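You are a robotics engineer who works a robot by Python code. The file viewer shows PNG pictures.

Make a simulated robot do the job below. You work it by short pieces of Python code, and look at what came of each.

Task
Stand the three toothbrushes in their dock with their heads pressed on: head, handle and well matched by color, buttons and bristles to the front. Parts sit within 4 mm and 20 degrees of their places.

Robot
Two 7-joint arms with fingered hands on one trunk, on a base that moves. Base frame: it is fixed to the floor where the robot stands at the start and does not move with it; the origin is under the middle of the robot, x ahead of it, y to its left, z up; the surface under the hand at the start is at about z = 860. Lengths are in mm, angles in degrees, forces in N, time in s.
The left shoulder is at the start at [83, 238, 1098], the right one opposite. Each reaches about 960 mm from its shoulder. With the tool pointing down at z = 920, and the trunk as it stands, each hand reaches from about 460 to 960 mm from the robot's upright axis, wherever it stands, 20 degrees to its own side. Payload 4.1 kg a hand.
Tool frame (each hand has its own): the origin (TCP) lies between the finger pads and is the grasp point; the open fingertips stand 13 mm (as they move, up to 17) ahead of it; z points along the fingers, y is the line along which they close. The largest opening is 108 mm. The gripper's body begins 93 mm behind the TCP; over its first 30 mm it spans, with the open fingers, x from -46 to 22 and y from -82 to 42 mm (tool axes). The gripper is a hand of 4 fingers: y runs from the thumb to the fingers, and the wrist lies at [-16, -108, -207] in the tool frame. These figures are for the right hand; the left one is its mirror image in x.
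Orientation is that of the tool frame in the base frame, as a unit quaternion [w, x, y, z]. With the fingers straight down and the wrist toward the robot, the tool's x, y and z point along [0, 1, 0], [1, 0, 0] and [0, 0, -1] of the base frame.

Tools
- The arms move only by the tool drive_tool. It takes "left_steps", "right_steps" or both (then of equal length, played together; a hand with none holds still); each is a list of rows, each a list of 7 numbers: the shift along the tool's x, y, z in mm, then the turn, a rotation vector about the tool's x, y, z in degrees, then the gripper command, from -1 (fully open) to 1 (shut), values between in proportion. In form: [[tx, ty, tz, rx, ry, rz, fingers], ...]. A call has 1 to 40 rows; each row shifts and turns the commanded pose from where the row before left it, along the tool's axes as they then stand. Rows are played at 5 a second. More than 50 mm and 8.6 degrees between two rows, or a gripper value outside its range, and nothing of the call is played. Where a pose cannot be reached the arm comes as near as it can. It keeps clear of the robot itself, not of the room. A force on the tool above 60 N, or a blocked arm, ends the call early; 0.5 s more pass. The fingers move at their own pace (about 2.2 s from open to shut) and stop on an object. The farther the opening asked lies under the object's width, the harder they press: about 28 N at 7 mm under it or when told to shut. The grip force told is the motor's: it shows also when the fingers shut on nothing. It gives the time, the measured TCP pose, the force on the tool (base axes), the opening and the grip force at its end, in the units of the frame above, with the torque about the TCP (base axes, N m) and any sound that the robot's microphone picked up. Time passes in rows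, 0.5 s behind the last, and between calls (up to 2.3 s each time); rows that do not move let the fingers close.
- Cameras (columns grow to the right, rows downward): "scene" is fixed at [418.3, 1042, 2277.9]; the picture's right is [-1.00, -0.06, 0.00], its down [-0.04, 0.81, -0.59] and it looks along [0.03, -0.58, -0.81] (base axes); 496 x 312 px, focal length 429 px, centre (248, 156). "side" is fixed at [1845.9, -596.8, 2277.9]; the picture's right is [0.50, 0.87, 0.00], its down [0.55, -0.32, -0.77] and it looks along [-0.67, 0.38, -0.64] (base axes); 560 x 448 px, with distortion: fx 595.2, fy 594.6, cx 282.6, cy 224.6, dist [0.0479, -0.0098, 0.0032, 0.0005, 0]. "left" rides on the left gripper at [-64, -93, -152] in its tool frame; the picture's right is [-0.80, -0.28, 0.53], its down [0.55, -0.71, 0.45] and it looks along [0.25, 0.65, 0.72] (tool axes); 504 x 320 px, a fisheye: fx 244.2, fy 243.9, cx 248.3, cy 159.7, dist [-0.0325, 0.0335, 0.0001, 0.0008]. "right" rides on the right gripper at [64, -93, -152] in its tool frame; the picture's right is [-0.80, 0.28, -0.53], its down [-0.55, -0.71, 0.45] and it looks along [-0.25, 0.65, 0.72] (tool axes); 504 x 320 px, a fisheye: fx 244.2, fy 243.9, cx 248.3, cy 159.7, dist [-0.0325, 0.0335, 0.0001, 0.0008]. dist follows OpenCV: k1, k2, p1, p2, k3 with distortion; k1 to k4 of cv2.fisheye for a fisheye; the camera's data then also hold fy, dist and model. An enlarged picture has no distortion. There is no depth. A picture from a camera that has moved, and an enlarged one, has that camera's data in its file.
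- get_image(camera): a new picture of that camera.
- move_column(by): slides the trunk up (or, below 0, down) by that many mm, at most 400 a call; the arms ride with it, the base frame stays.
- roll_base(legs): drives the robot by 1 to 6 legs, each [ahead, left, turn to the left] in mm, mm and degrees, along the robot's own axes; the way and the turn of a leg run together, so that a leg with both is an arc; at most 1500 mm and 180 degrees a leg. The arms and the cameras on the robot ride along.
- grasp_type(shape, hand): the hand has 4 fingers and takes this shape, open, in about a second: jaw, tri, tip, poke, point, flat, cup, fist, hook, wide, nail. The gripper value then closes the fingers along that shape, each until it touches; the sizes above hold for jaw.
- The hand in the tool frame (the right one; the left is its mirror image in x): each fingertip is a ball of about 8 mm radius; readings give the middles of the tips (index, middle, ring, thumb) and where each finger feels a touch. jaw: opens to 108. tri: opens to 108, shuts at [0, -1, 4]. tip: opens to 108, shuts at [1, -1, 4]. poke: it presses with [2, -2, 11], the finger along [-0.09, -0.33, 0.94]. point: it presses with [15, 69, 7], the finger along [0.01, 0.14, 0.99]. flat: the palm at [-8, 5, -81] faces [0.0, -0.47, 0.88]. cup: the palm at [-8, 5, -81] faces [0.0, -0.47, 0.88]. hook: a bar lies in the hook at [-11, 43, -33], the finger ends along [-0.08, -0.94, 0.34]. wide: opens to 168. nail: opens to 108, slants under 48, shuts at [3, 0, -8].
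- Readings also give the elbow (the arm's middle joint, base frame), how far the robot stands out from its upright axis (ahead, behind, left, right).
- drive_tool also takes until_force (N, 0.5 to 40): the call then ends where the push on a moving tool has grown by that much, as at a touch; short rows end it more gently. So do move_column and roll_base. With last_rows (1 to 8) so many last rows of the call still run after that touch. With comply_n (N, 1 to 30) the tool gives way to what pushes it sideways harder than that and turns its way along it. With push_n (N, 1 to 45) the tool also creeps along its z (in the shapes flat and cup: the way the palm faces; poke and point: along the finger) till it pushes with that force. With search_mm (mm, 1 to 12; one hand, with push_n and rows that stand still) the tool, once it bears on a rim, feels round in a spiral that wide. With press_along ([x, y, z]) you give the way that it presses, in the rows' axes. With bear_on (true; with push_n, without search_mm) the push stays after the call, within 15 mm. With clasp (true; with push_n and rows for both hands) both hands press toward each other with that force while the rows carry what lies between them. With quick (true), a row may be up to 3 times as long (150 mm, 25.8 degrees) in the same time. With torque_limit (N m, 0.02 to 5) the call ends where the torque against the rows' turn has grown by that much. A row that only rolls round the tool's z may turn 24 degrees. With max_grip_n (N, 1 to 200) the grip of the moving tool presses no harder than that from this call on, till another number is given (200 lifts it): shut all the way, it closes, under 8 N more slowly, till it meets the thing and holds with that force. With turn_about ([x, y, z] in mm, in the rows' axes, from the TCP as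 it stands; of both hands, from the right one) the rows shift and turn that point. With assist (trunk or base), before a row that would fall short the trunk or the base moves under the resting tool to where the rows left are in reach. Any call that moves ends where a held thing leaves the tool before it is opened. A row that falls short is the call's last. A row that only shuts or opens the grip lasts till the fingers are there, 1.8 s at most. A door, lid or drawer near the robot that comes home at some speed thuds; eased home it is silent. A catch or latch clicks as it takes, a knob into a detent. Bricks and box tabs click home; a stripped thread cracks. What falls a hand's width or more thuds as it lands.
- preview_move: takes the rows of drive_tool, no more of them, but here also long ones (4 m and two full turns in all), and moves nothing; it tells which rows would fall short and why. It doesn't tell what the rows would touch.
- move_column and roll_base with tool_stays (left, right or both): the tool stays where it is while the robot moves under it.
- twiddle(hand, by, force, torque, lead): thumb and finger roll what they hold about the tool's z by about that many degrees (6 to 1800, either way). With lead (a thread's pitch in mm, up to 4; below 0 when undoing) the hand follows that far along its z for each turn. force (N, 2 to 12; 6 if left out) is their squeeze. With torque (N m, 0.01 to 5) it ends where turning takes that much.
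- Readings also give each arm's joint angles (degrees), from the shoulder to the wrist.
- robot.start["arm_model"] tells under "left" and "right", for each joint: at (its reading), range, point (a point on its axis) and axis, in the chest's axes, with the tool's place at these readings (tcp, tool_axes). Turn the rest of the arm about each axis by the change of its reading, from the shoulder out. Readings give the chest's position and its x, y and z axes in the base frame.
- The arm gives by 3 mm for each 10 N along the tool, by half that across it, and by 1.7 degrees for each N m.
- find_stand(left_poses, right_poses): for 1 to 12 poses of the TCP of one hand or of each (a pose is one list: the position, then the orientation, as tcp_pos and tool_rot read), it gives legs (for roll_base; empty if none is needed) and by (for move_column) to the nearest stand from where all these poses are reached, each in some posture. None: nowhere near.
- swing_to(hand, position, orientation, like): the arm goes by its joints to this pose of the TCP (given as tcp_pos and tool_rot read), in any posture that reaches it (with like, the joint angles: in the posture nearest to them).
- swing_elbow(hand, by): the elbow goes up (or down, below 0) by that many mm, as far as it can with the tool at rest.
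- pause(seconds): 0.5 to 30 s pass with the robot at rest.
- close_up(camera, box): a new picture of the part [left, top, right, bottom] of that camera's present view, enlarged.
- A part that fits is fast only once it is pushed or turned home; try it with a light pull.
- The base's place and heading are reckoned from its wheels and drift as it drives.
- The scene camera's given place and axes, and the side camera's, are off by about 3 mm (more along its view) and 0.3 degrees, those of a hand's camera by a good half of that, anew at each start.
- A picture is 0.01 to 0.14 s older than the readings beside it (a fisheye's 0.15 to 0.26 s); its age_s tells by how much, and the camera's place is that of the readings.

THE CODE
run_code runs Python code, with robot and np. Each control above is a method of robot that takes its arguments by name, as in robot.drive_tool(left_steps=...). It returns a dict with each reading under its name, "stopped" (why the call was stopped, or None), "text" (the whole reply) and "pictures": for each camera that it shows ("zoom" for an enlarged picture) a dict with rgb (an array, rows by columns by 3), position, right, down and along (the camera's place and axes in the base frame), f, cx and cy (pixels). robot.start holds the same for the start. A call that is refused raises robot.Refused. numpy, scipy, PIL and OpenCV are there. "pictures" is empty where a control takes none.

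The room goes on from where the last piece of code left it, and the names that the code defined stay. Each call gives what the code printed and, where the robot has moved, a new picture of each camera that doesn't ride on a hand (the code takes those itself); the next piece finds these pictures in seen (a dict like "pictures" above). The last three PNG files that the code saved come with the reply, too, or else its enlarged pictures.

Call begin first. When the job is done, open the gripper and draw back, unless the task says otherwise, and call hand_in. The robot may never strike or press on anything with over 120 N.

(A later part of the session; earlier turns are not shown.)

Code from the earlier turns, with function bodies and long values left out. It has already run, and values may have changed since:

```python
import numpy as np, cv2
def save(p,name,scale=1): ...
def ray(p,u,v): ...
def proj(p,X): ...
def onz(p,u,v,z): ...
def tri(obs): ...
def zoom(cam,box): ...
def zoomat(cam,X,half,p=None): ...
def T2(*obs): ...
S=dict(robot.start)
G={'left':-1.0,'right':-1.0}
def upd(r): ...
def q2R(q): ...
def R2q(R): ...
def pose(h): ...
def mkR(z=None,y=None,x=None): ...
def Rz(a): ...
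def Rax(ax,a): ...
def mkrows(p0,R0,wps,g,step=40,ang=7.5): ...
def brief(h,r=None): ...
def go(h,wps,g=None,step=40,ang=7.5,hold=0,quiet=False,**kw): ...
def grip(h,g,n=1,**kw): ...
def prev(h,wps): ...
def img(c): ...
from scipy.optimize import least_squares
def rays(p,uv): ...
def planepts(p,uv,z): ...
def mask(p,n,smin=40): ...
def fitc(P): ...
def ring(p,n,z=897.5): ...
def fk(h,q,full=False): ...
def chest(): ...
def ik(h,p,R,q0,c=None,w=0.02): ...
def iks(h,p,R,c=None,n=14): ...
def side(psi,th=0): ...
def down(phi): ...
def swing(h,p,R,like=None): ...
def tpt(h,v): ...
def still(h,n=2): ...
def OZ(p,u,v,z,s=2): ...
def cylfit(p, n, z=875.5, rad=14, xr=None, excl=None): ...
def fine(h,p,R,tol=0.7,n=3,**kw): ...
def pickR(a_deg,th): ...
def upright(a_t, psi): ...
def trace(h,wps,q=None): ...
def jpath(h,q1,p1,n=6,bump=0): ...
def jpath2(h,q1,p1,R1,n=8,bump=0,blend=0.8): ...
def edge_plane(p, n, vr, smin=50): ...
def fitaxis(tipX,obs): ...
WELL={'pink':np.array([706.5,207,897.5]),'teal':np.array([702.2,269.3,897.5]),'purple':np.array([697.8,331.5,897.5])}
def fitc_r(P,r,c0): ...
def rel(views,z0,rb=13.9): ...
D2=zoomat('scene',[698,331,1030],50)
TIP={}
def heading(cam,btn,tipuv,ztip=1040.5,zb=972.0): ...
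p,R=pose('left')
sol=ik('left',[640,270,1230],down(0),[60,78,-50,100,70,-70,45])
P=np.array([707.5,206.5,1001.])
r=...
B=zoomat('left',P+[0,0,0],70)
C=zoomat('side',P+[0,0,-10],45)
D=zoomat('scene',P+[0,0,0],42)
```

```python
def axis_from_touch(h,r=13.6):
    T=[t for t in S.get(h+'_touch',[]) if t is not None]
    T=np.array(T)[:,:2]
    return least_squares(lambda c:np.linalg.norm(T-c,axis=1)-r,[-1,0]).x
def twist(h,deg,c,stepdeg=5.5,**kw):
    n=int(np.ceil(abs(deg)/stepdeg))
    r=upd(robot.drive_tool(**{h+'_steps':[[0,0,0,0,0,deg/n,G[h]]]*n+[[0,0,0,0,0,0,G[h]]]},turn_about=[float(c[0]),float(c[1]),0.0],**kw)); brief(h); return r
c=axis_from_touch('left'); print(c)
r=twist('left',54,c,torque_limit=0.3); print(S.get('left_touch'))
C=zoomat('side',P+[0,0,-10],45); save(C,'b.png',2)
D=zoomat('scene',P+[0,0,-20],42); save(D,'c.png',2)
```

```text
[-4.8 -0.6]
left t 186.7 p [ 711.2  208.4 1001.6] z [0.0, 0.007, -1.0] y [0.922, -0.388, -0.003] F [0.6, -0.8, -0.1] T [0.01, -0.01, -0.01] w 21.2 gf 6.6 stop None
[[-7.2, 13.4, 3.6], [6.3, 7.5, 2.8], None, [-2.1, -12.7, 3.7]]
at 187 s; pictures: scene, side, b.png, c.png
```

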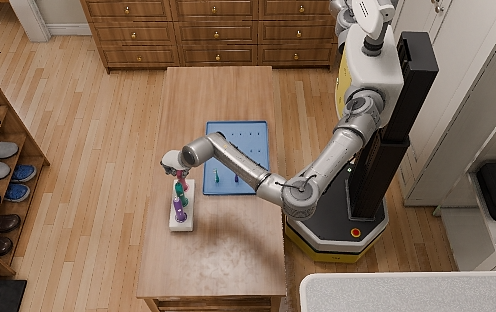

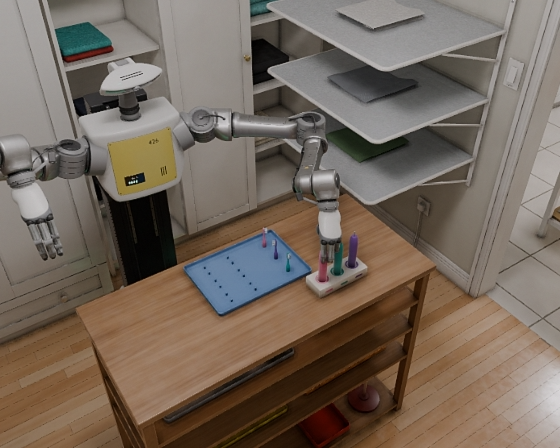

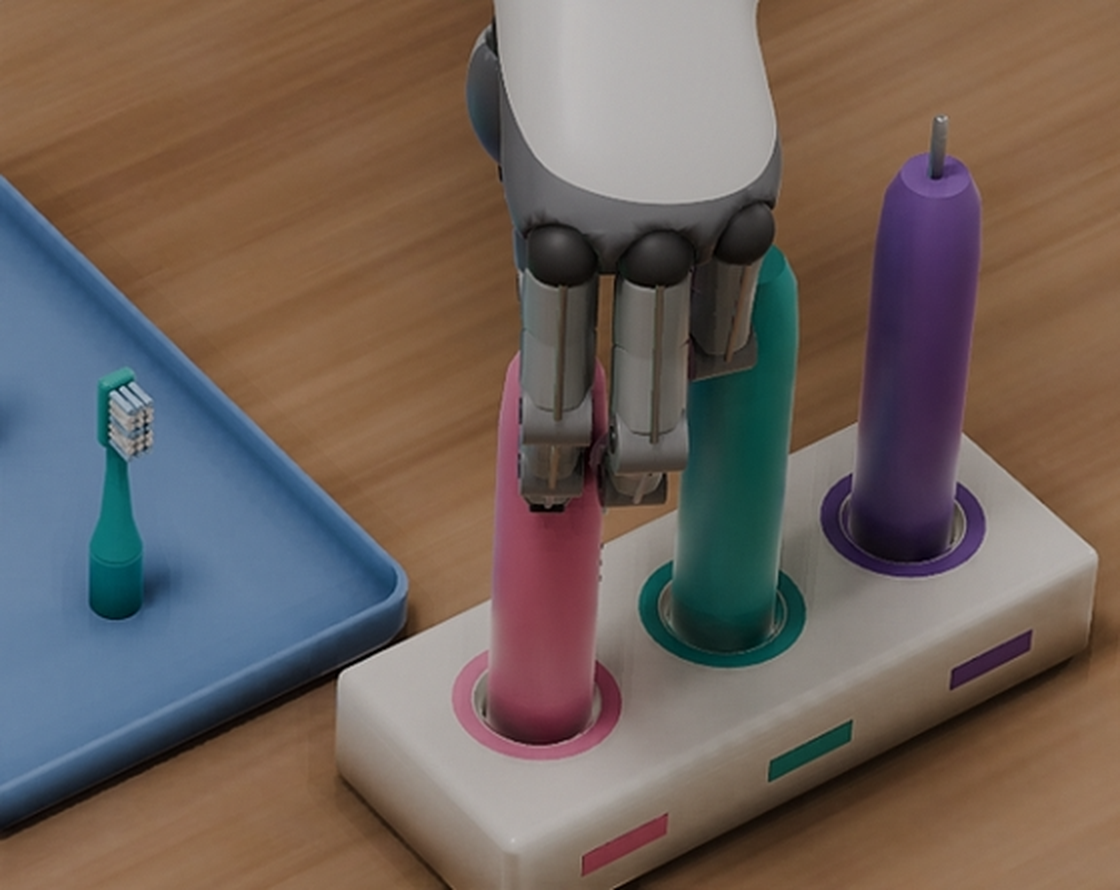

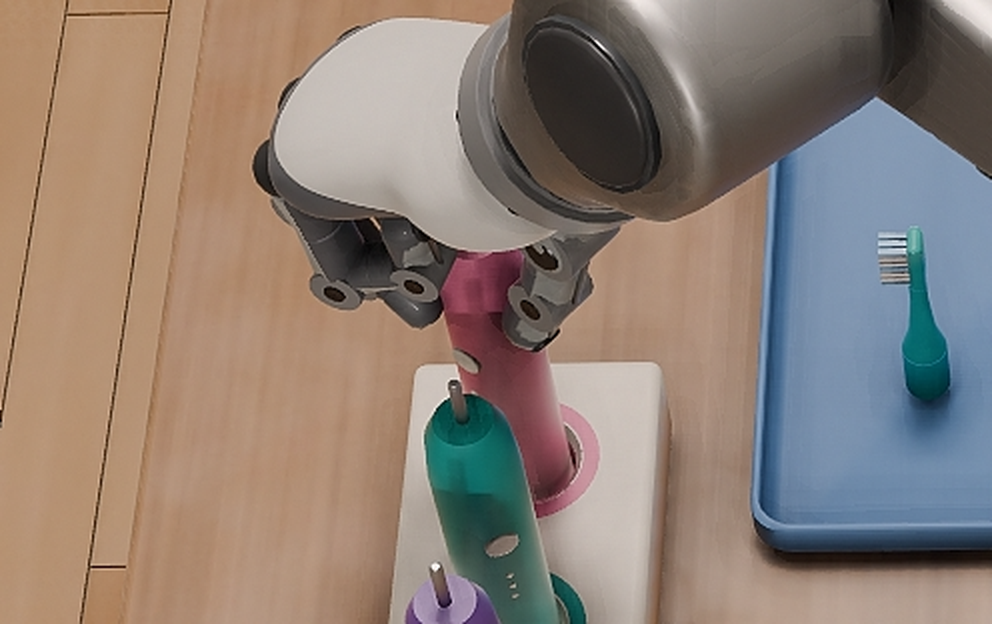

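```python
def stroke(deg,c0):
    grip('left',0.13,n=1); still('left',1)
    twist('left',-deg[0],c0,stepdeg=8)
    grip('left',0.75,n=1,max_grip_n=9); still('left',4)
    c=axis_from_touch('left'); print(c,S.get('left_touch'))
    twist('left',deg[1],c,torque_limit=0.3); return c
c=stroke((54,53),c)
grip('left',0.13,n=1); still('left',1)
p,R=pose('left')
go('left',[(p+[0,0,75],R)],step=15,hold=1)
C=zoomat('side',WELL['teal']+[0,0,75],45); save(C,'b.png',2)
D=zoomat('scene',WELL['teal']+[0,0,70],50); save(D,'c.png',2)
```

```text
left t 188.2 p [ 711.2  208.3 1001.3] z [-0.002, 0.003, -1.0] y [0.923, -0.386, -0.003] F [0.2, -0.5, -0.6] T [-0.05, 0.01, -0.04] w 45.4 gf 0.1 stop None
left t 190.3 p [ 705.6  207.7 1001. ] z [0.0, 0.004, -1.0] y [0.854, 0.52, 0.003] F [-0.2, -0.3, -0.5] T [-0.03, 0.0, -0.01] w 45.7 gf 0.0 stop None
left t 191.8 p [ 705.9  207.8 1000.8] z [0.0, 0.009, -1.0] y [0.856, 0.516, 0.005] F [-0.1, -0.9, -0.2] T [0.01, 0.01, -0.01] w 20.6 gf 6.3 stop None
[-4.  -0.4] [[-7.6, 12.2, 3.5], [4.3, 10.3, 2.9], None, [-1.3, -13.3, 3.6]]
left t 195.5 p [ 710.3  209.8 1001.1] z [-0.001, 0.004, -1.0] y [0.929, -0.371, -0.002] F [0.2, 0.4, 0.0] T [0.01, 0.02, -0.02] w 20.9 gf 6.1 stop None
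left t 197.1 p [ 710.2  209.7 1001.2] z [-0.001, 0.004, -1.0] y [0.929, -0.371, -0.002] F [0.3, -0.9, 0.0] T [-0.03, 0.0, -0.02] w 45.7 gf 0.1 stop None
left t 199.1 p [ 711.3  208.5 1074.8] z [-0.001, 0.004, -1.0] y [0.929, -0.371, -0.002] F [0.2, 0.1, 0.0] T [-0.03, -0.03, -0.01] w 46.4 gf 0.0 stop None
at 199 s; pictures: scene, side, b.png, c.png
```

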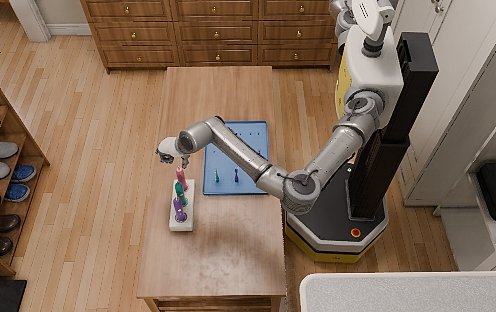

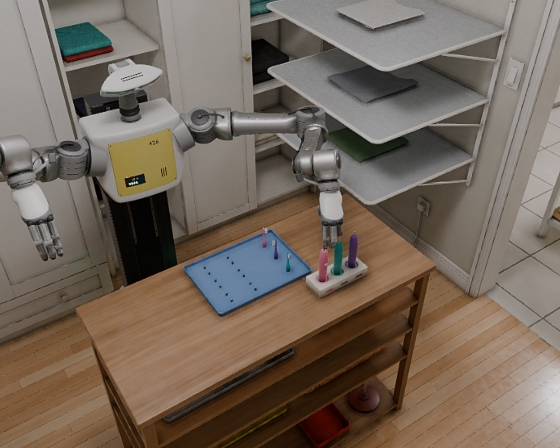

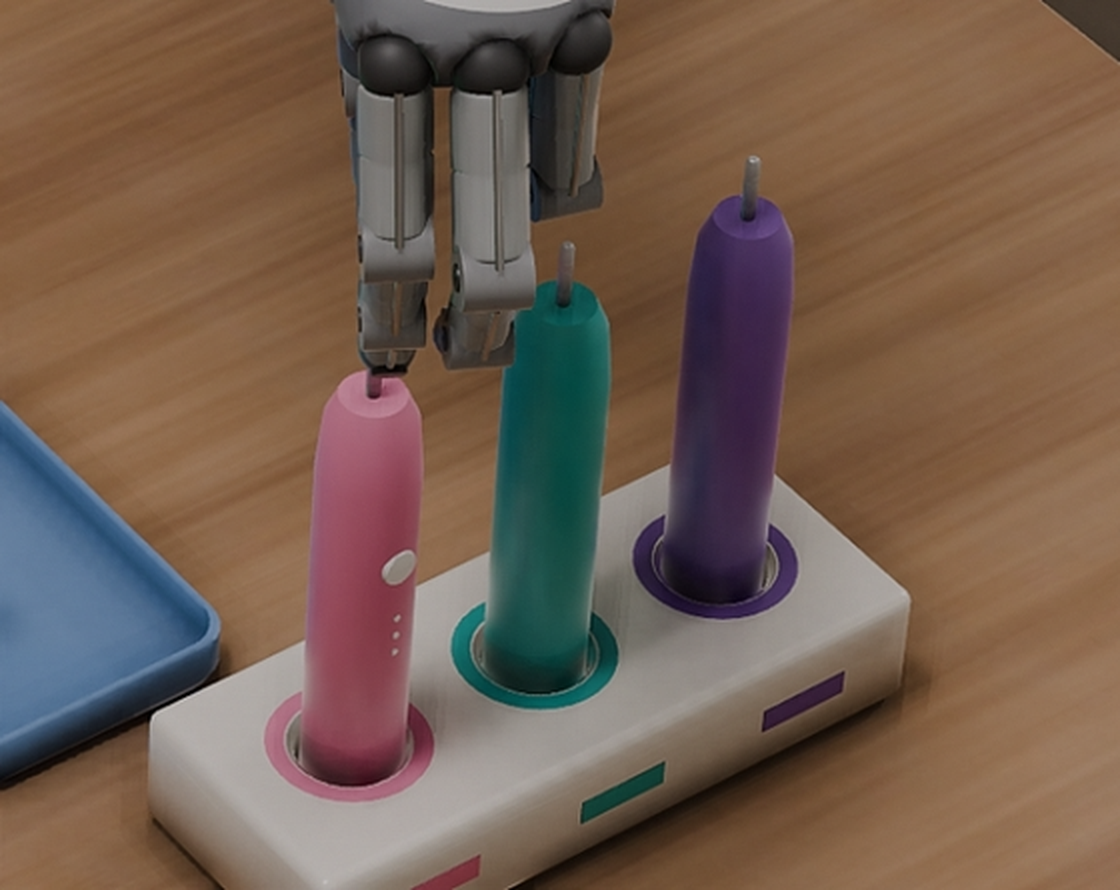

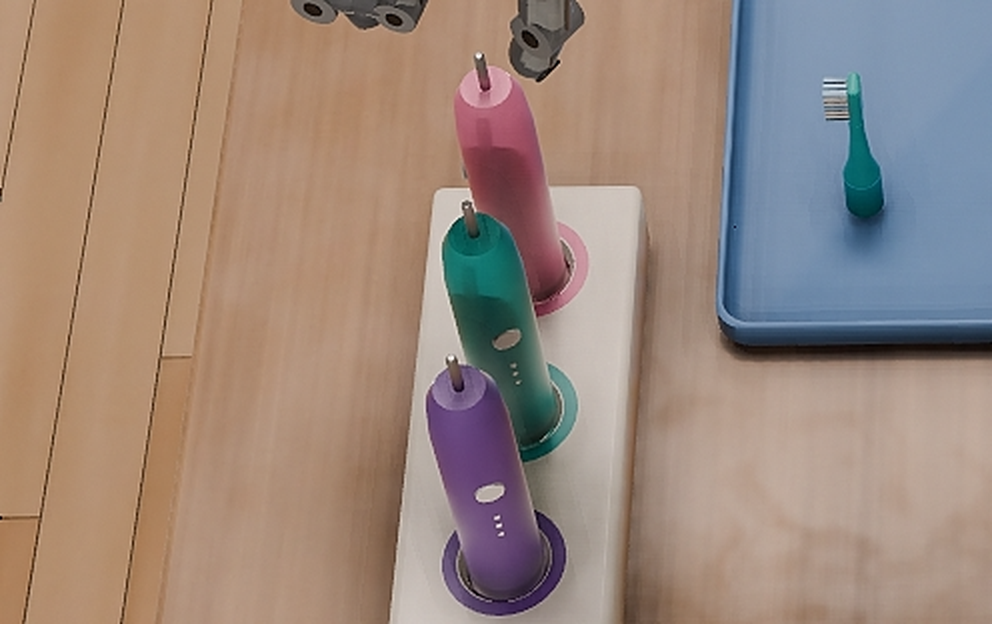

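```python
print('pink',heading(C,(398,568),(373,394),1021.2),heading(C,(396,635),(373,394),1021.2))
print('teal',heading(D,(507,339),(467,205)),'purple',heading(D,(489,493),(451,359)))
OFF=np.array([2.5,-0.3,0])   # arm frame minus fixed-camera frame near the dock
def over(n,phi,z,cx=-3.5):
    R=down(phi); P=TIP[n]*[1,1,0]+OFF+[0,0,z]-R@np.array([cx,-0.4,0]); return P,R
P,R=over('teal',32,1001)
go('left',[(P+[0,0,75],R)],step=30,hold=1)
fine('left',P+[0,0,50],R,tol=1.2,n=2)
r=go('left',[(P,R)],step=5,until_force=2.5,hold=1)
if not r['stopped']:
    grip('left',0.75,n=1,max_grip_n=9); still('left',4)
    c=axis_from_touch('left'); print(c,S.get('left_touch'))
    r=twist('left',58,c,torque_limit=0.3)
C=zoomat('side',WELL['teal']+[0,0,75],45); save(C,'b.png',2)
D=zoomat('scene',WELL['teal']+[0,0,70],50); save(D,'c.png',2)
```

```text
pink (3.5, np.float64(971.9)) (6.6, np.float64(947.6))
teal (119.2, np.float64(972.4)) purple (114.0, np.float64(972.1))
left t 201.3 p [ 702.5  272.6 1076.2] z [-0.003, 0.002, -1.0] y [0.848, 0.53, -0.002] F [0.3, -0.3, 0.5] T [-0.03, -0.01, 0.0] w 46.4 gf 0.0 stop None
left t 202.0 p [ 702.5  271.3 1050.9] z [-0.003, 0.004, -1.0] y [0.849, 0.529, -0.0] F [-0.8, 0.5, 0.3] T [0.01, 0.02, -0.02] w 46.4 gf 0.0 stop None
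left t 204.6 p [ 700.6  271.3 1001.9] z [0.005, -0.007, -1.0] y [0.849, 0.528, 0.0] F [-0.1, 0.4, 0.4] T [-0.03, 0.0, 0.02] w 46.4 gf 0.2 stop None
left t 206.1 p [ 700.8  271.3 1001.7] z [0.005, -0.007, -1.0] y [0.849, 0.528, 0.0] F [-0.2, -0.1, 0.1] T [0.0, -0.05, 0.0] w 19.9 gf 6.3 stop None
[-4.2 -0.1] [[-7.4, 12.6, 5.2], [4.9, 10.0, 3.1], None, [-0.7, -12.8, 2.6]]
left t 210.0 p [ 707.2  269.8 1003.1] z [-0.0, -0.007, -1.0] y [0.901, -0.434, 0.003] F [-0.2, -0.3, 0.2] T [0.0, 0.01, 0.01] w 19.4 gf 6.4 stop None
at 210 s; pictures: scene, side, b.png, c.png
```

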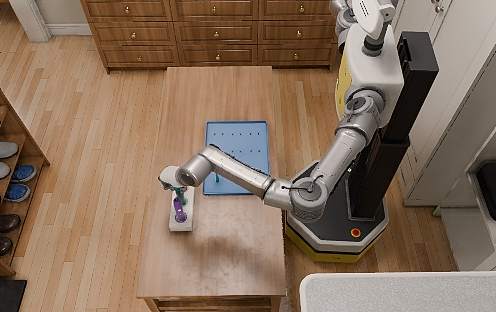

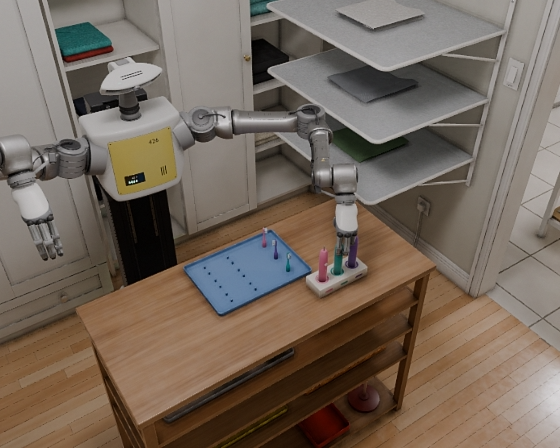

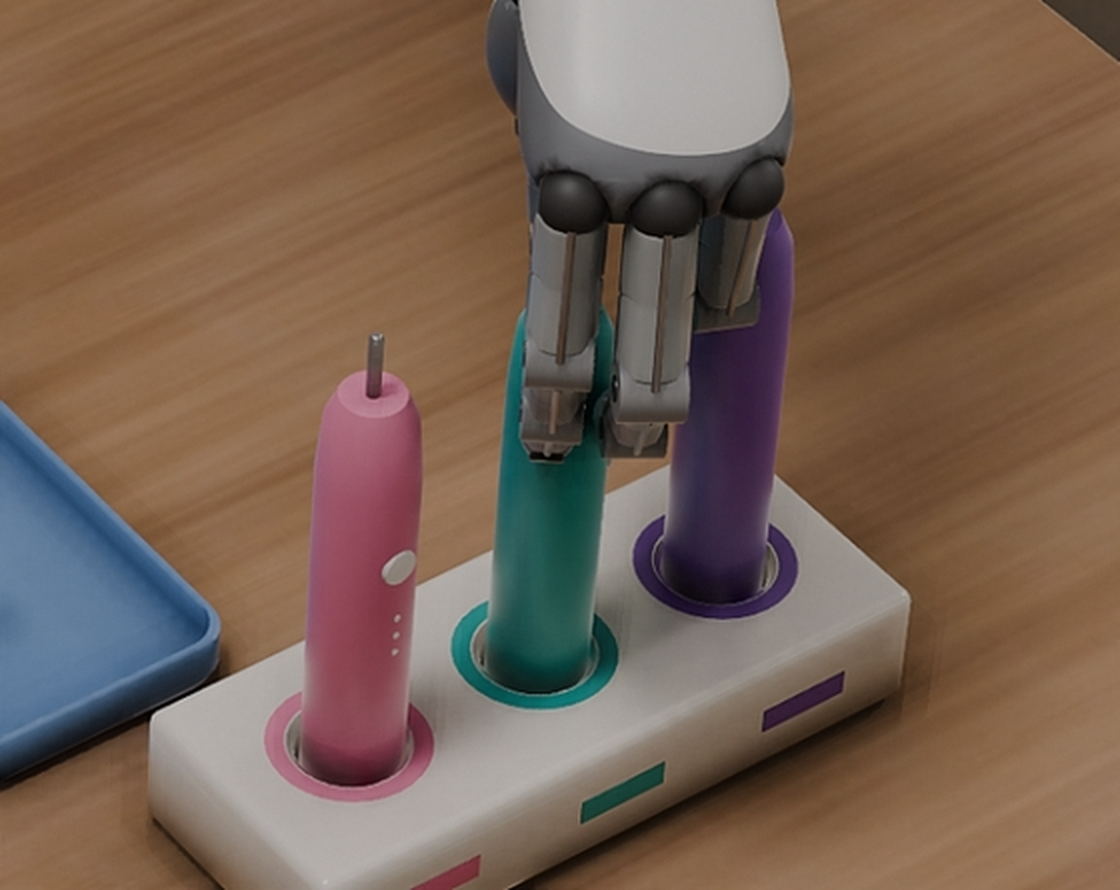

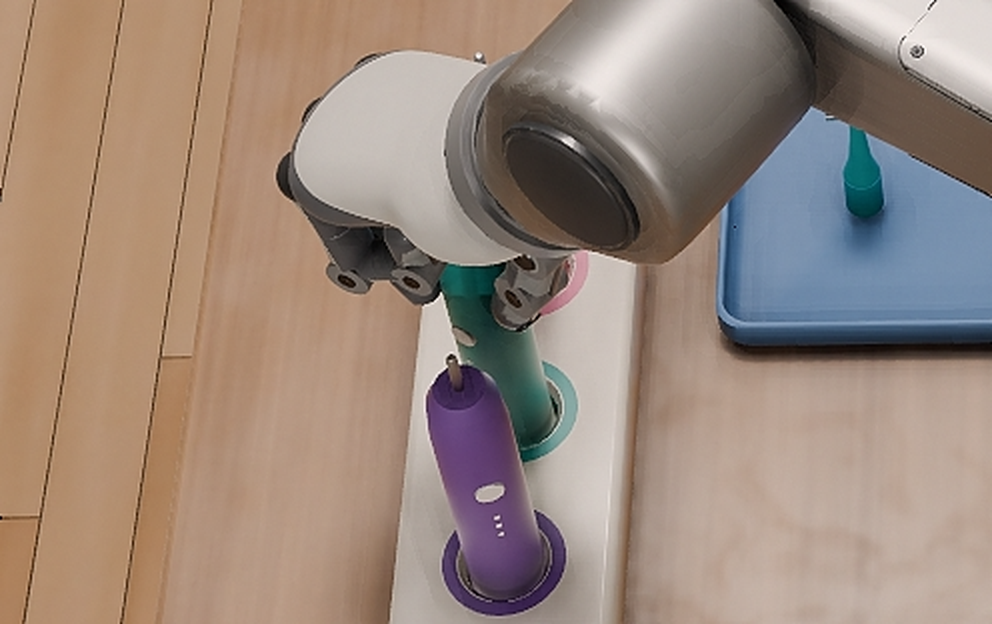

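```python
c=stroke((58,58),c)
grip('left',0.13,n=1); still('left',1)
p,R=pose('left')
go('left',[(p+[0,0,75],R)],step=15,hold=1)
P,R=over('purple',32,1001)
go('left',[(P+[0,0,75],R)],step=30,hold=1)
fine('left',P+[0,0,50],R,tol=1.2,n=2)
r=go('left',[(P,R)],step=5,until_force=2.5,hold=1)
if not r['stopped']:
    grip('left',0.75,n=1,max_grip_n=9); still('left',4)
    c=axis_from_touch('left'); print(c,S.get('left_touch'))
    r=twist('left',55,c,torque_limit=0.3)
    if not r['stopped']:
        c=stroke((55,55),c)
        grip('left',0.13,n=1); still('left',1)
        p,R=pose('left')
        go('left',[(p+[0,0,75],R),(p+[-40,0,130],R)],step=15,hold=1)
C=zoomat('side',WELL['teal']+[0,0,75],45); save(C,'b.png',2)
D=zoomat('scene',WELL['teal']+[0,0,70],50); save(D,'c.png',2)
```

```text
left t 211.5 p [ 707.6  269.8 1003.1] z [0.006, -0.006, -1.0] y [0.898, -0.441, 0.008] F [0.7, -0.4, 0.5] T [-0.02, 0.03, 0.0] w 46.9 gf 0.1 stop None
left t 214.1 p [ 702.   270.9 1002.4] z [0.006, -0.006, -1.0] y [0.848, 0.53, 0.002] F [0.7, 0.4, -0.1] T [0.02, 0.02, -0.01] w 47.0 gf 0.1 stop None
left t 215.6 p [ 702.3  270.7 1001.9] z [0.008, -0.007, -1.0] y [0.848, 0.53, 0.003] F [0.4, -0.1, 0.3] T [0.02, -0.02, -0.01] w 19.3 gf 6.1 stop None
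[-4.9 -0.7] [[-7.8, 12.7, 3.8], [4.9, 8.7, 2.4], None, [-0.5, -13.6, 3.3]]
left t 219.8 p [ 707.1  270.2 1001. ] z [0.001, -0.006, -1.0] y [0.901, -0.434, 0.004] F [-0.2, 0.5, -0.1] T [0.01, 0.0, 0.0] w 19.5 gf 6.0 stop None
left t 221.5 p [ 707.1  270.3 1000.8] z [0.001, -0.006, -1.0] y [0.901, -0.434, 0.004] F [-0.3, 0.3, 0.0] T [-0.01, -0.01, -0.02] w 46.8 gf 0.0 stop None
left t 223.4 p [ 706.6  271.7 1076.6] z [0.001, -0.006, -1.0] y [0.901, -0.434, 0.004] F [0.1, 0.8, -0.3] T [0.0, -0.04, 0.0] w 47.0 gf 0.1 stop None
left t 225.4 p [ 699.4  332.4 1076. ] z [0.008, -0.007, -1.0] y [0.849, 0.528, 0.003] F [-0.3, 0.7, 0.0] T [0.02, -0.02, 0.02] w 47.0 gf 0.2 stop None
left t 226.8 p [ 698.2  333.5 1052.7] z [-0.004, 0.005, -1.0] y [0.849, 0.528, -0.001] F [0.5, -0.4, 0.3] T [0.01, 0.0, 0.01] w 47.0 gf 0.1 stop None
left t 229.4 p [ 701.5  330.1 1000.1] z [0.004, -0.005, -1.0] y [0.846, 0.534, 0.001] F [0.3, -0.4, 0.0] T [-0.01, -0.02, -0.01] w 47.0 gf 0.2 stop None
left t 230.9 p [698.1 332.2 999.2] z [0.004, -0.005, -1.0] y [0.846, 0.534, 0.001] F [0.1, -0.3, 0.1] T [0.01, -0.03, -0.02] w 22.5 gf 6.1 stop None
[-3.2  0.1] [[-8.7, 13.5, 5.1], [5.5, 10.9, 3.4], None, [-0.7, -14.3, 2.5]]
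left t 234.6 p [ 702.7  332.7 1001.1] z [0.003, -0.001, -1.0] y [0.922, -0.388, 0.003] F [-0.6, -0.9, 0.1] T [-0.03, -0.04, 0.01] w 19.3 gf 6.3 stop None
left t 236.2 p [ 702.8  332.9 1001. ] z [0.003, -0.001, -1.0] y [0.922, -0.388, 0.003] F [-0.4, 0.0, -0.7] T [-0.01, -0.02, 0.0] w 46.7 gf 0.0 stop None
left t 238.6 p [ 698.5  331.8 1000.9] z [0.004, -0.0, -1.0] y [0.845, 0.535, 0.004] F [0.7, -0.8, 0.4] T [-0.01, -0.01, 0.0] w 47.0 gf 0.0 stop None
left t 240.1 p [ 698.8  331.6 1000.5] z [0.004, 0.003, -1.0] y [0.845, 0.535, 0.004] F [0.2, 0.1, 0.3] T [0.02, -0.01, 0.01] w 20.6 gf 6.2 stop None
[-2.4 -0.5] [[-7.8, 11.9, 3.6], [5.3, 10.7, 3.9], None, [-1.8, -13.9, 3.2]]
left t 243.7 p [701.6 332.  998.8] z [0.0, 0.0, -1.0] y [0.922, -0.388, 0.0] F [-0.1, 1.1, 0.7] T [-0.01, -0.04, 0.0] w 21.3 gf 9.0 stop None
left t 245.2 p [701.9 332.1 999.1] z [0.002, 0.001, -1.0] y [0.923, -0.384, 0.001] F [0.4, -0.3, -0.4] T [-0.02, 0.03, -0.02] w 46.5 gf 0.0 stop None
left t 248.1 p [ 663.   335.  1131.5] z [0.002, 0.001, -1.0] y [0.923, -0.384, 0.001] F [-0.4, -0.3, -0.1] T [0.01, -0.02, 0.0] w 47.2 gf 0.1 stop None
at 248 s; pictures: scene, side, b.png, c.png
```

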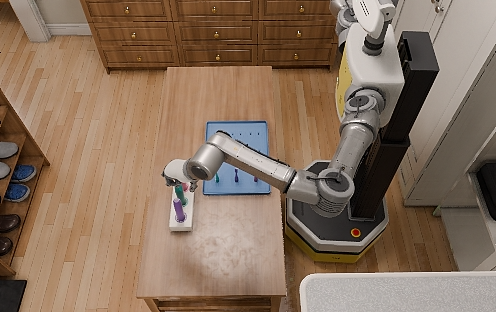

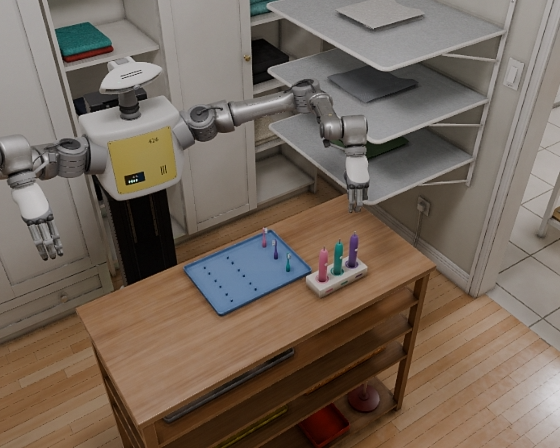

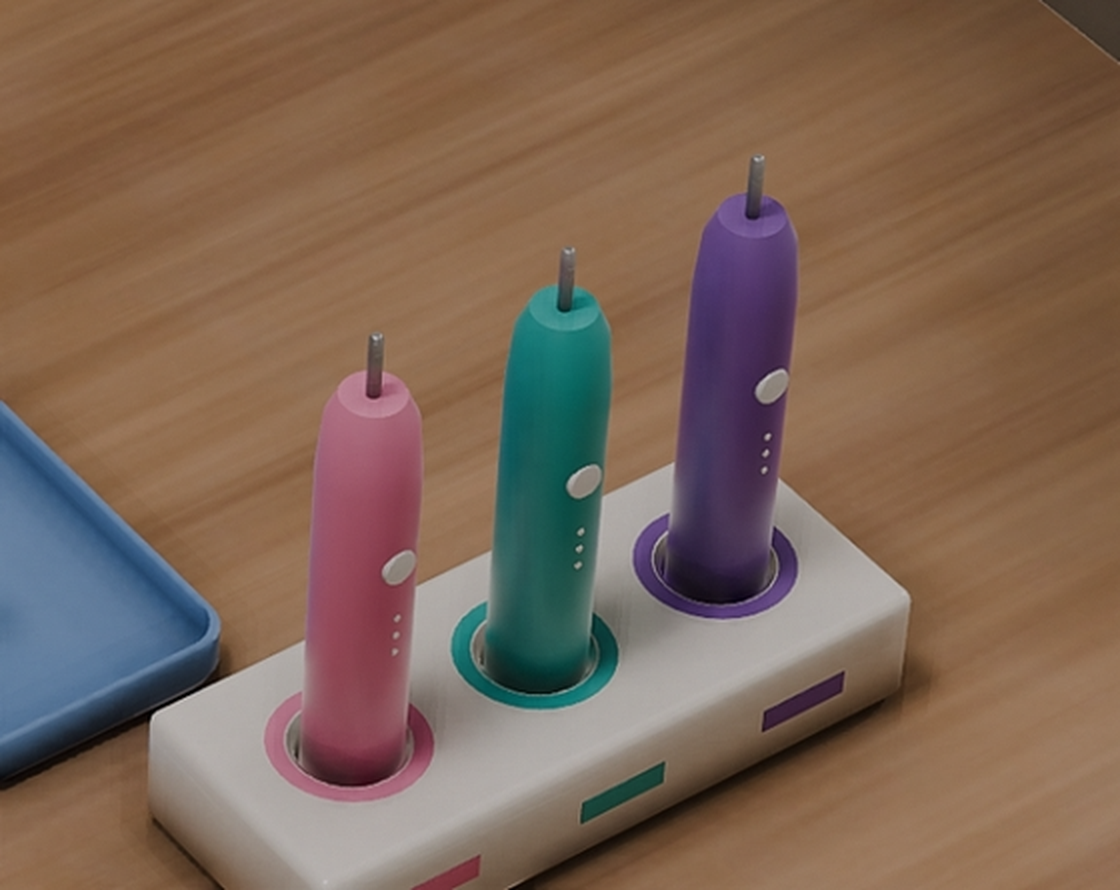

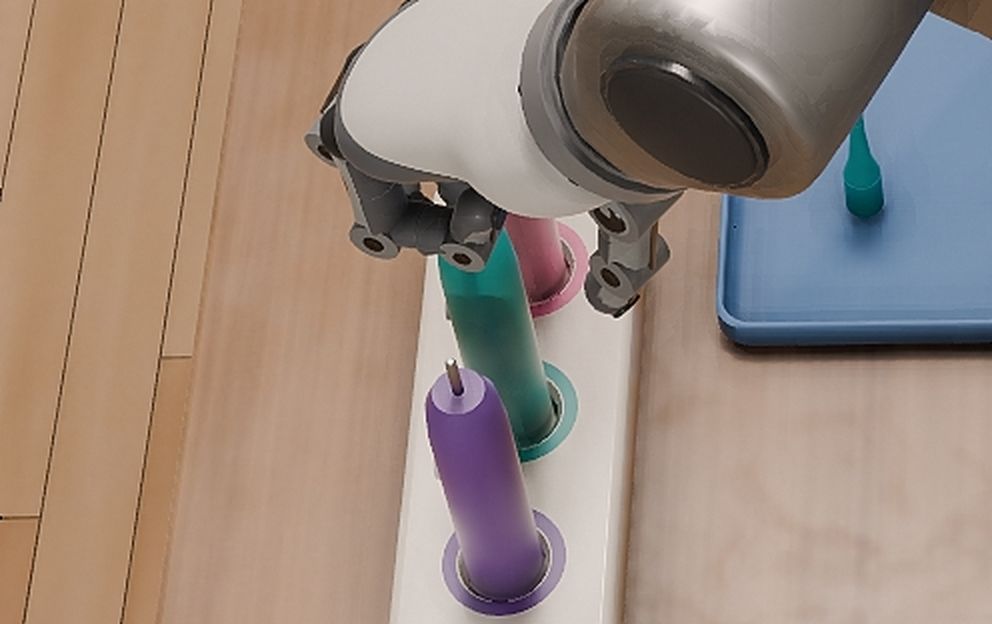

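```python
print('teal',heading(C,(584,481),(565,308),1021.2),'purple',heading(C,(772,386),(753,215),1021.2))
print(S['left_joint angles'])
for nm,P,phi in (('pink',[436,136,878],75),('pink',[436,136,878],60),('pink',[436,136,878],45),('purple',[512,142,878],-100),('purple',[512,142,878],-85)):
    print(nm,phi)
    for r in iks('left',P,down(phi),n=14)[:5]: print('   ',r[0],r[2],r[3],round(r[4]))
go('left',[([480,170,1100],down(10))],g=0.3,step=30,hold=2); print(S['left_joint angles'],S['left_elbow'])
C=zoomat('side',[511,142,905],34); save(C,'b.png',2)
B=zoomat('left',[511,142,905],75); save(B,'a.png',2)
D=zoomat('scene',[511,142,905],32); save(D,'c.png',2)
```

```text
teal (-1.0, np.float64(972.3)) purple (2.1, np.float64(972.1))
[69.9, 90.2, -56.4, 95.5, 101.0, -61.1, 0.9]
pink 75
    [  95.2   57.6 -115.5  125.1 -110.1   87.8  -16. ] [ 401.5  288.5 1300.1] [ 392.4   35.6 1084.9] 19
    [  13.1  -22.     2.5  124.2  -63.3 -108.7   42.3] [173.3 -63.  855.2] [ 392.3   35.7 1084.9] 1
    [  13.1  -22.     2.5  124.2  -63.3 -108.7   42.3] [173.2 -63.  855.2] [ 392.3   35.7 1084.9] 1
    [  62.6   62.5  -73.5  126.5 -121.5  114.   -30.3] [ 351.7  356.8 1161.5] [ 392.4   35.6 1084.9] 1
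pink 60
    [  89.8   62.3 -108.7  130.6 -120.9   90.8  -27.9] [ 383.3  319.1 1280.4] [ 367.9   50.3 1084.9] 13
    [  56.7   65.   -66.9  132.1 -130.4  112.4  -46.2] [ 327.9  375.2 1147.6] [ 367.9   50.3 1084.9] 3
    [  10.5  -22.     1.6  129.4  -56.  -104.5   29.3] [159.3 -62.1 851.1] [ 367.9   50.4 1084.9] 1
    [  10.5  -22.     1.6  129.4  -56.  -104.5   29.3] [159.3 -62.1 851.1] [ 367.9   50.4 1084.9] 1
pink 45
    [  83.8   67.9 -102.   135.5 -130.7   90.2  -42.7] [ 355.9  352.3 1263.3] [ 348.1   70.9 1084.9] 9
    [  51.2   68.7  -61.4  136.5 -136.8  106.3  -61.8] [ 299.   395.7 1143.5] [ 348.1   70.9 1084.9] 7
    [   9.3  -22.     2.9  134.2  -47.  -102.3   15.2] [152.6 -60.9 849.1] [ 348.    70.9 1084.9] 1
    [   9.3  -22.     2.9  134.2  -47.  -102.3   15.2] [152.6 -60.9 849.1] [ 348.    70.9 1084.9] 1
purple -100
    [ 63.5  77.4 -88.5  93.7 -45.4  55.3  85.1] [ 284.9  410.7 1209.5] [ 546.8  245.7 1085. ] 50
    [ 68.2  77.6 -95.5  94.3 -41.8  53.   82.5] [ 289.8  407.3 1224. ] [ 546.8  245.7 1085. ] 50
    [ 29.   62.3 -25.2 112.7 102.1 -82.4 -57.2] [ 241.3  401.1 1056. ] [ 546.7  245.8 1084.9] 31
    [ 37.3  70.6 -39.8 112.8 108.7 -71.4 -60.1] [ 250.7  417.5 1116.2] [ 546.7  245.8 1084.9] 31
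    [ 27.8  55.8 -21.9  89.1 -82.3  89.9 102. ] [ 249.4  378.3 1020.8] [ 546.8  245.7 1085. ] 25
purple -85
    [ 63.6  81.  -90.8  99.  -45.4  43.6  96.6] [ 265.9  420.9 1221.3] [ 518.7  251.2 1085. ] 45
    [ 68.7  81.2 -98.4  99.6 -41.3  41.2  93.5] [ 271.3  417.2 1235.6] [ 518.7  251.2 1085. ] 44
    [ 27.7  65.3 -30.9  94.6 -76.8  71.9 113.8] [ 228.5  411.2 1065.5] [ 518.7  251.2 1085. ] 43
    [ 23.6  58.2 -19.6  94.1 -84.2  80.8 115.3] [ 224.8  391.9 1022.4] [ 518.7  251.2 1085. ] 34
    [ 23.5  57.7 -19.1  94.1 -84.7  81.3 115.4] [ 224.7  390.6 1020. ] [ 518.7  251.2 1085. ] 34
left t 250.5 p [ 503.4  189.8 1103.5] z [0.002, -0.01, -1.0] y [0.995, 0.097, 0.001] F [-0.1, -0.3, -0.5] T [-0.04, 0.04, -0.01] w 38.3 gf 0.0 stop None
   ['left hand out of reach, approached as far as the arm can: row 8 (row 8: joint 4 at its end (1 is at the shoulder); short by 6.0 mm and 1.0 degrees)']
[37.2, 91.2, -19.7, 144.1, 70.3, -82.7, 71.5] [178.1, 452.5, 1233.1]
at 251 s; pictures: scene, side, b.png, a.png, c.png
```

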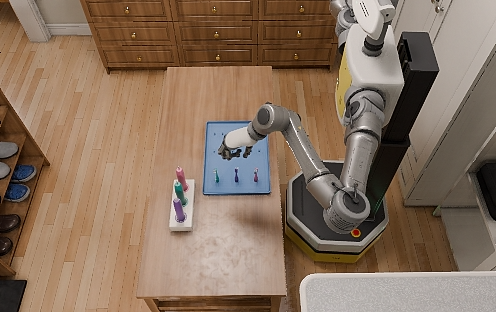

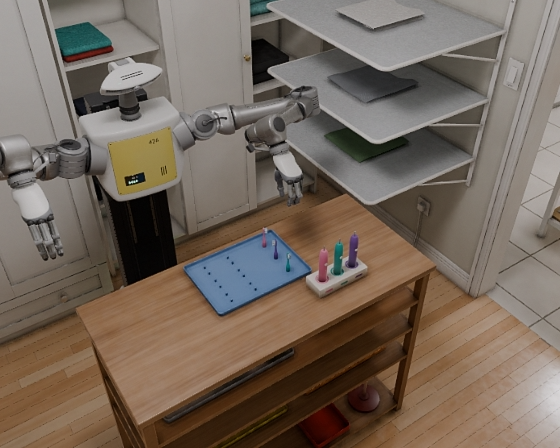

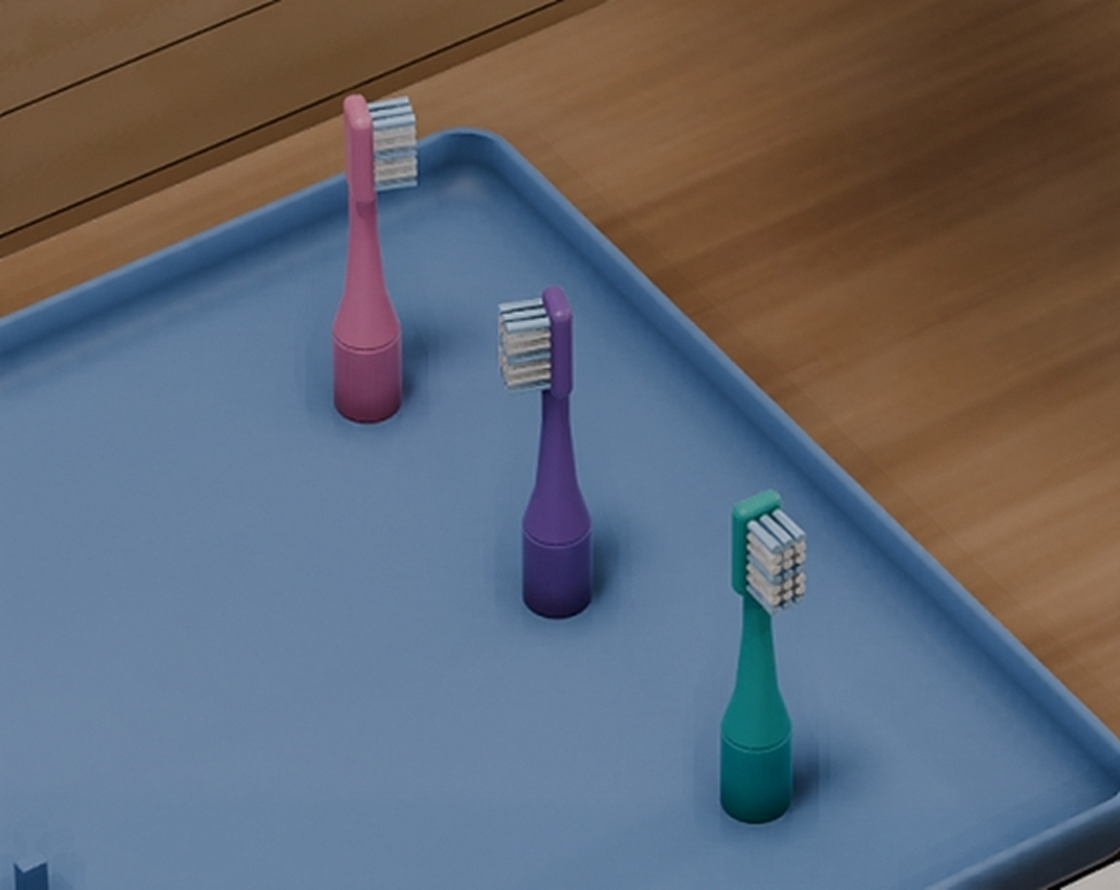

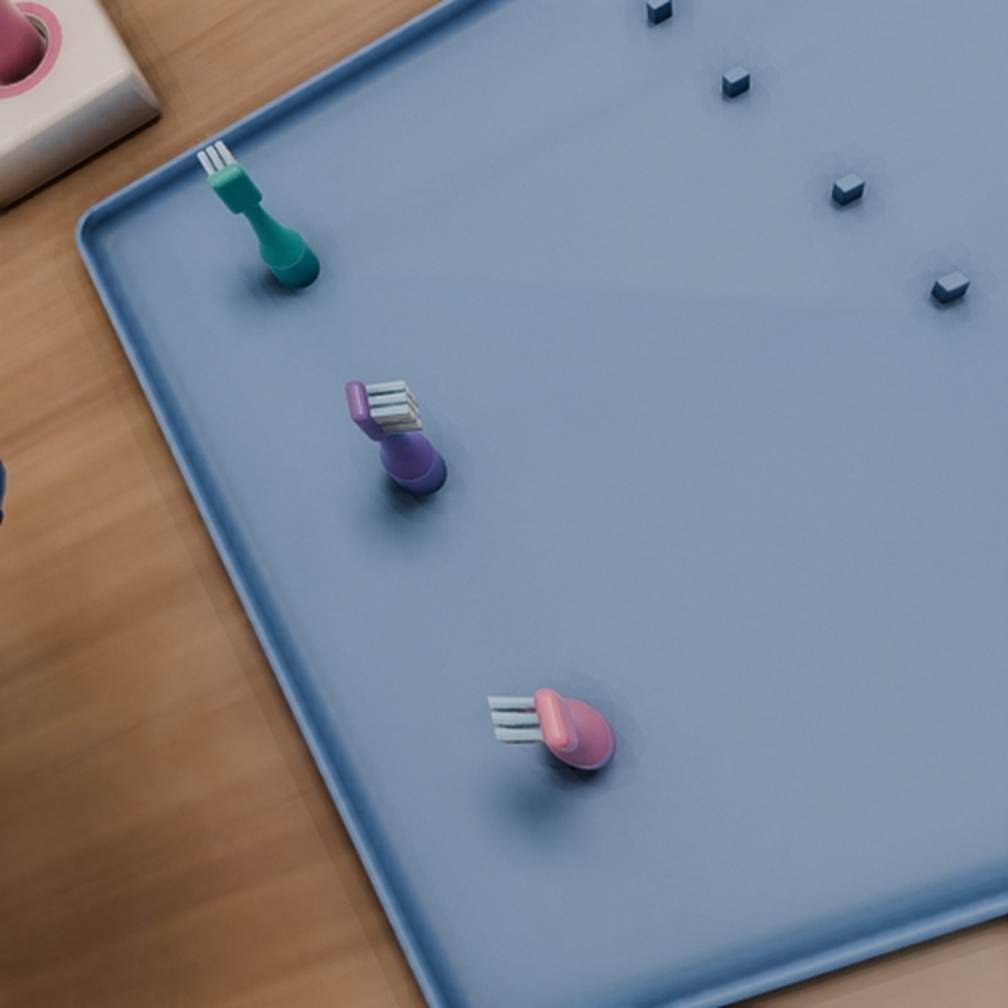

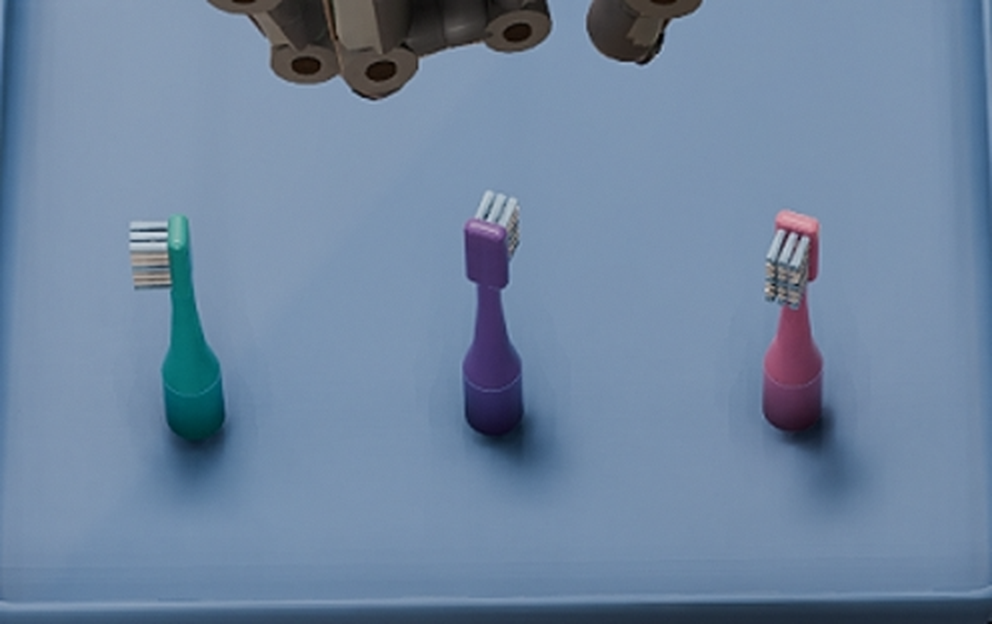

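```python
def hd(cam,a,b,z):
    v=OZ(cam,*b,z)-OZ(cam,*a,z); return round(float(np.degrees(np.arctan2(v[1],v[0]))),1), round(float(np.linalg.norm(v)),1)
print('pink',hd(B,(536,719),(492,719),944),hd(C,(372,112),(412,107),944),hd(D,(792,235),(785,261),944))
print('purple',hd(B,(368,399),(407,398),944),hd(C,(548,312),(503,317),944),hd(D,(491,221),(501,194),944))
print('teal',hd(B,(222,170),(211,147),944),hd(D,(168,235),(131,235),944))
for n,b_,c_,d_ in (('pink',(552,718),(356,103),(797,218)),('purple',(357,402),(557,299),(484,227)),('teal',(227,175),(756,499),(178,226))):
    print(n,T2((C,*c_),(D,*d_)),OZ(B,*b_,946))
# cylinder size
for n,l,r_,bot,seam in (('pink',(333,392),(402,392),(367,422),(367,349)),('teal',(720,790),(792,790),(755,823),(756,751))):
    print(n,np.linalg.norm(OZ(C,*l,863)-OZ(C,*r_,863)),OZ(C,*bot,862.5))
    X=OZ(C,*bot,862.5); print([ (h,proj(C,X+[0,0,h])[0]*2) for h in (20,22,24)])
```

```text
pink (74.7, 8.5) (71.2, 8.6) (80.0, 7.8)
purple (-111.0, 9.2) (-110.2, 9.5) (-103.1, 8.3)
teal (-0.1, 8.6) (3.2, 9.0)
pink (array([436.1, 136.1, 945.8]), [1.6, 1.6]) [436.8 137.6 946. ]
purple (array([511.8, 142.5, 945.1]), [1.6, 1.6]) [511.1 144.7 946. ]
teal (array([585.9, 147. , 945.8]), [1.3, 1.3]) [584.4 149.2 946. ]
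pink 15.051477807276413 [442.2 131.9 862.5]
[(20, array([364.6, 353.5])), (22, array([364.4, 346.6])), (24, array([364.3, 339.6]))]
teal 14.99728475838223 [591.9 142.4 862.5]
[(20, array([755. , 753.7])), (22, array([755. , 746.7])), (24, array([755.1, 739.7]))]
at 251 s; pictures: none, as the robot has not moved
```

```python
go('left',[([580,190,1200],down(10))],step=30)
sol=ik('left',[520,130,1150],down(84),[110,60,-110,110,-85,100,-20]); print(sol)
try: swing('left',[520,130,1150],down(84),sol[0])
except robot.Refused as e: print(e)
Rr=mkR(z=[0,1,-0.12],x=[0,0,1])
print(S['right_joint angles'],S['right_tcp_pos'])
for r in iks('right',[715,40,1000],Rr,n=14)[:5]: print('   ',r[0],r[2],r[3],round(r[4]))
```

```text
left t 252.0 p [ 579.3  191.5 1201.2] z [-0.004, 0.001, -1.0] y [0.985, 0.17, -0.004] F [-0.1, 0.4, -0.2] T [0.03, 0.0, -0.01] w 38.3 gf 0.2 stop None
(array([ 120.6,   67.9, -105.4,  106.2,  -84.4,  106.4,  -44.5]), np.float64(0.0046767839795883665), array([ 323.5,  300. , 1430.1]), array([ 492.6,   24. , 1356.9]), 8.61947473242465)
left t 256.4 p [ 521.2  128.7 1149.6] z [-0.002, -0.004, -1.0] y [0.104, 0.995, -0.004] F [0.3, 0.0, 0.2] T [-0.01, -0.01, 0.02] w 38.3 gf 0.0 stop None
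  q [120.1, 68.3, -104.2, 106.8, -84.4, 107.1, -43.9] elbow [322.1, 303.3, 1429.7] chest [4.6, -155.3, 1194.3]
[86.3, 92.6, -48.8, 95.7, -86.6, 87.2, -153.1] [555.7, -538.3, 1279.9]
    [  75.7   25.5  -91.1   66.3  -80.4  -17.8 -105.2] [ 462.9 -442.5 1125.9] [ 606.7 -167.4 1008.5] 48
    [  64.3   23.4  -69.1   66.2  -99.2   -3.8 -105.3] [ 440.6 -450.1 1059.8] [ 606.7 -167.4 1008.5] 46
    [  63.    22.9  -65.1   66.7 -110.    -0.8  -97.2] [ 437.9 -450.  1053.3] [ 606.7 -167.4 1008.5] 46
    [ 49.8  15.  -56.7  78.4   2.4 -11.8 133.1] [ 389.7 -423.3  966.6] [ 606.7 -167.4 1008.6] 38
    [  48.5   12.3  -41.2   65.6  -95.6   13.6 -137.9] [ 387.  -411.7  962.1] [ 606.7 -167.4 1008.6] 34
at 256 s; pictures: scene, side
```

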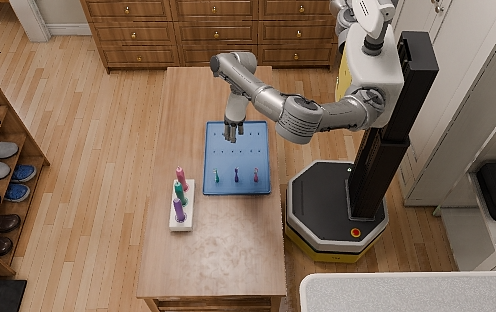

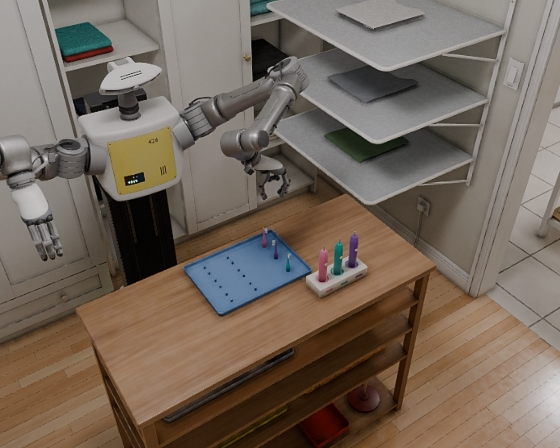

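```python
G['right']=0.9
sol=ik('right',[735,-170,1080],Rr,[80,45,-95,75,-80,-10,-105]); print(sol)
w=jpath2('right',sol[0],[735,-170,1080],Rr,n=8); print([x[0].round() for x in w])
t=prev('right',w)['text']; print(t)
if t.startswith('every'):
    go('right',w,hold=1); go('right',[([735,-130,1000],Rr)],step=30,hold=1); print(S['right_joint angles'],S['right_elbow'])
HP=np.array([436.5,136.5,0])
go('left',[(HP+[0,0,985],down(84))],g=0.3,step=30,hold=2); print(S['left_joint angles'],S['left_elbow'])
B=zoomat('left',HP+[0,0,930],60); save(B,'a.png',2)
C=zoomat('side',HP+[0,0,940],40); save(C,'b.png',2)
E=zoomat('right',HP+[0,0,950],42); save(E,'c.png',2)
```

```text
(array([  91.7,   51. , -109.3,   79.2, -103.1,  -27.2,  -66.4]), np.float64(0.027712669523416635), array([ 426.8, -570.1, 1270.5]), array([ 626.7, -377.4, 1088.5]), 37.663380889598486)
[array([ 614., -494., 1256.]), array([ 666., -445., 1229.]), array([ 708., -396., 1202.]), array([ 738., -346., 1176.]), array([ 755., -297., 1151.]), array([ 760., -250., 1126.]), array([ 753., -207., 1103.]), array([ 735., -170., 1080.])]
every row is in reach
right fingertips at the last pose, as now bent (base frame): [[797.0, -163.0, 1090.0], [798.0, -165.0, 1071.0], [798.0, -171.0, 1054.0], [675.0, -167.0, 1074.0]]
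right t 260.4 p [ 736.6 -170.  1079.5] z [-0.0, 0.993, -0.12] y [1.0, -0.0, -0.002] F [0.8, -0.4, -1.0] T [0.01, -0.02, 0.0] w 6.9 gf 0.0 stop None
right t 261.9 p [ 736.1 -128.7 1001.7] z [-0.001, 0.993, -0.121] y [1.0, 0.001, 0.001] F [0.4, 0.6, -0.3] T [0.0, 0.01, -0.03] w 6.9 gf 0.0 stop None
[41.0, 27.4, -35.6, 73.7, -70.4, 21.9, -159.2] [351.1, -523.3, 953.2]
left t 263.8 p [436.5 134.9 985.6] z [-0.0, -0.002, -1.0] y [0.106, 0.994, -0.002] F [-0.3, 0.0, 0.4] T [-0.01, 0.03, 0.01] w 38.3 gf 0.0 stop None
[109.2, 64.9, -113.6, 127.1, -93.4, 93.1, -18.3] [359.9, 302.7, 1376.4]
at 264 s; pictures: scene, side, a.png, b.png, c.png
```

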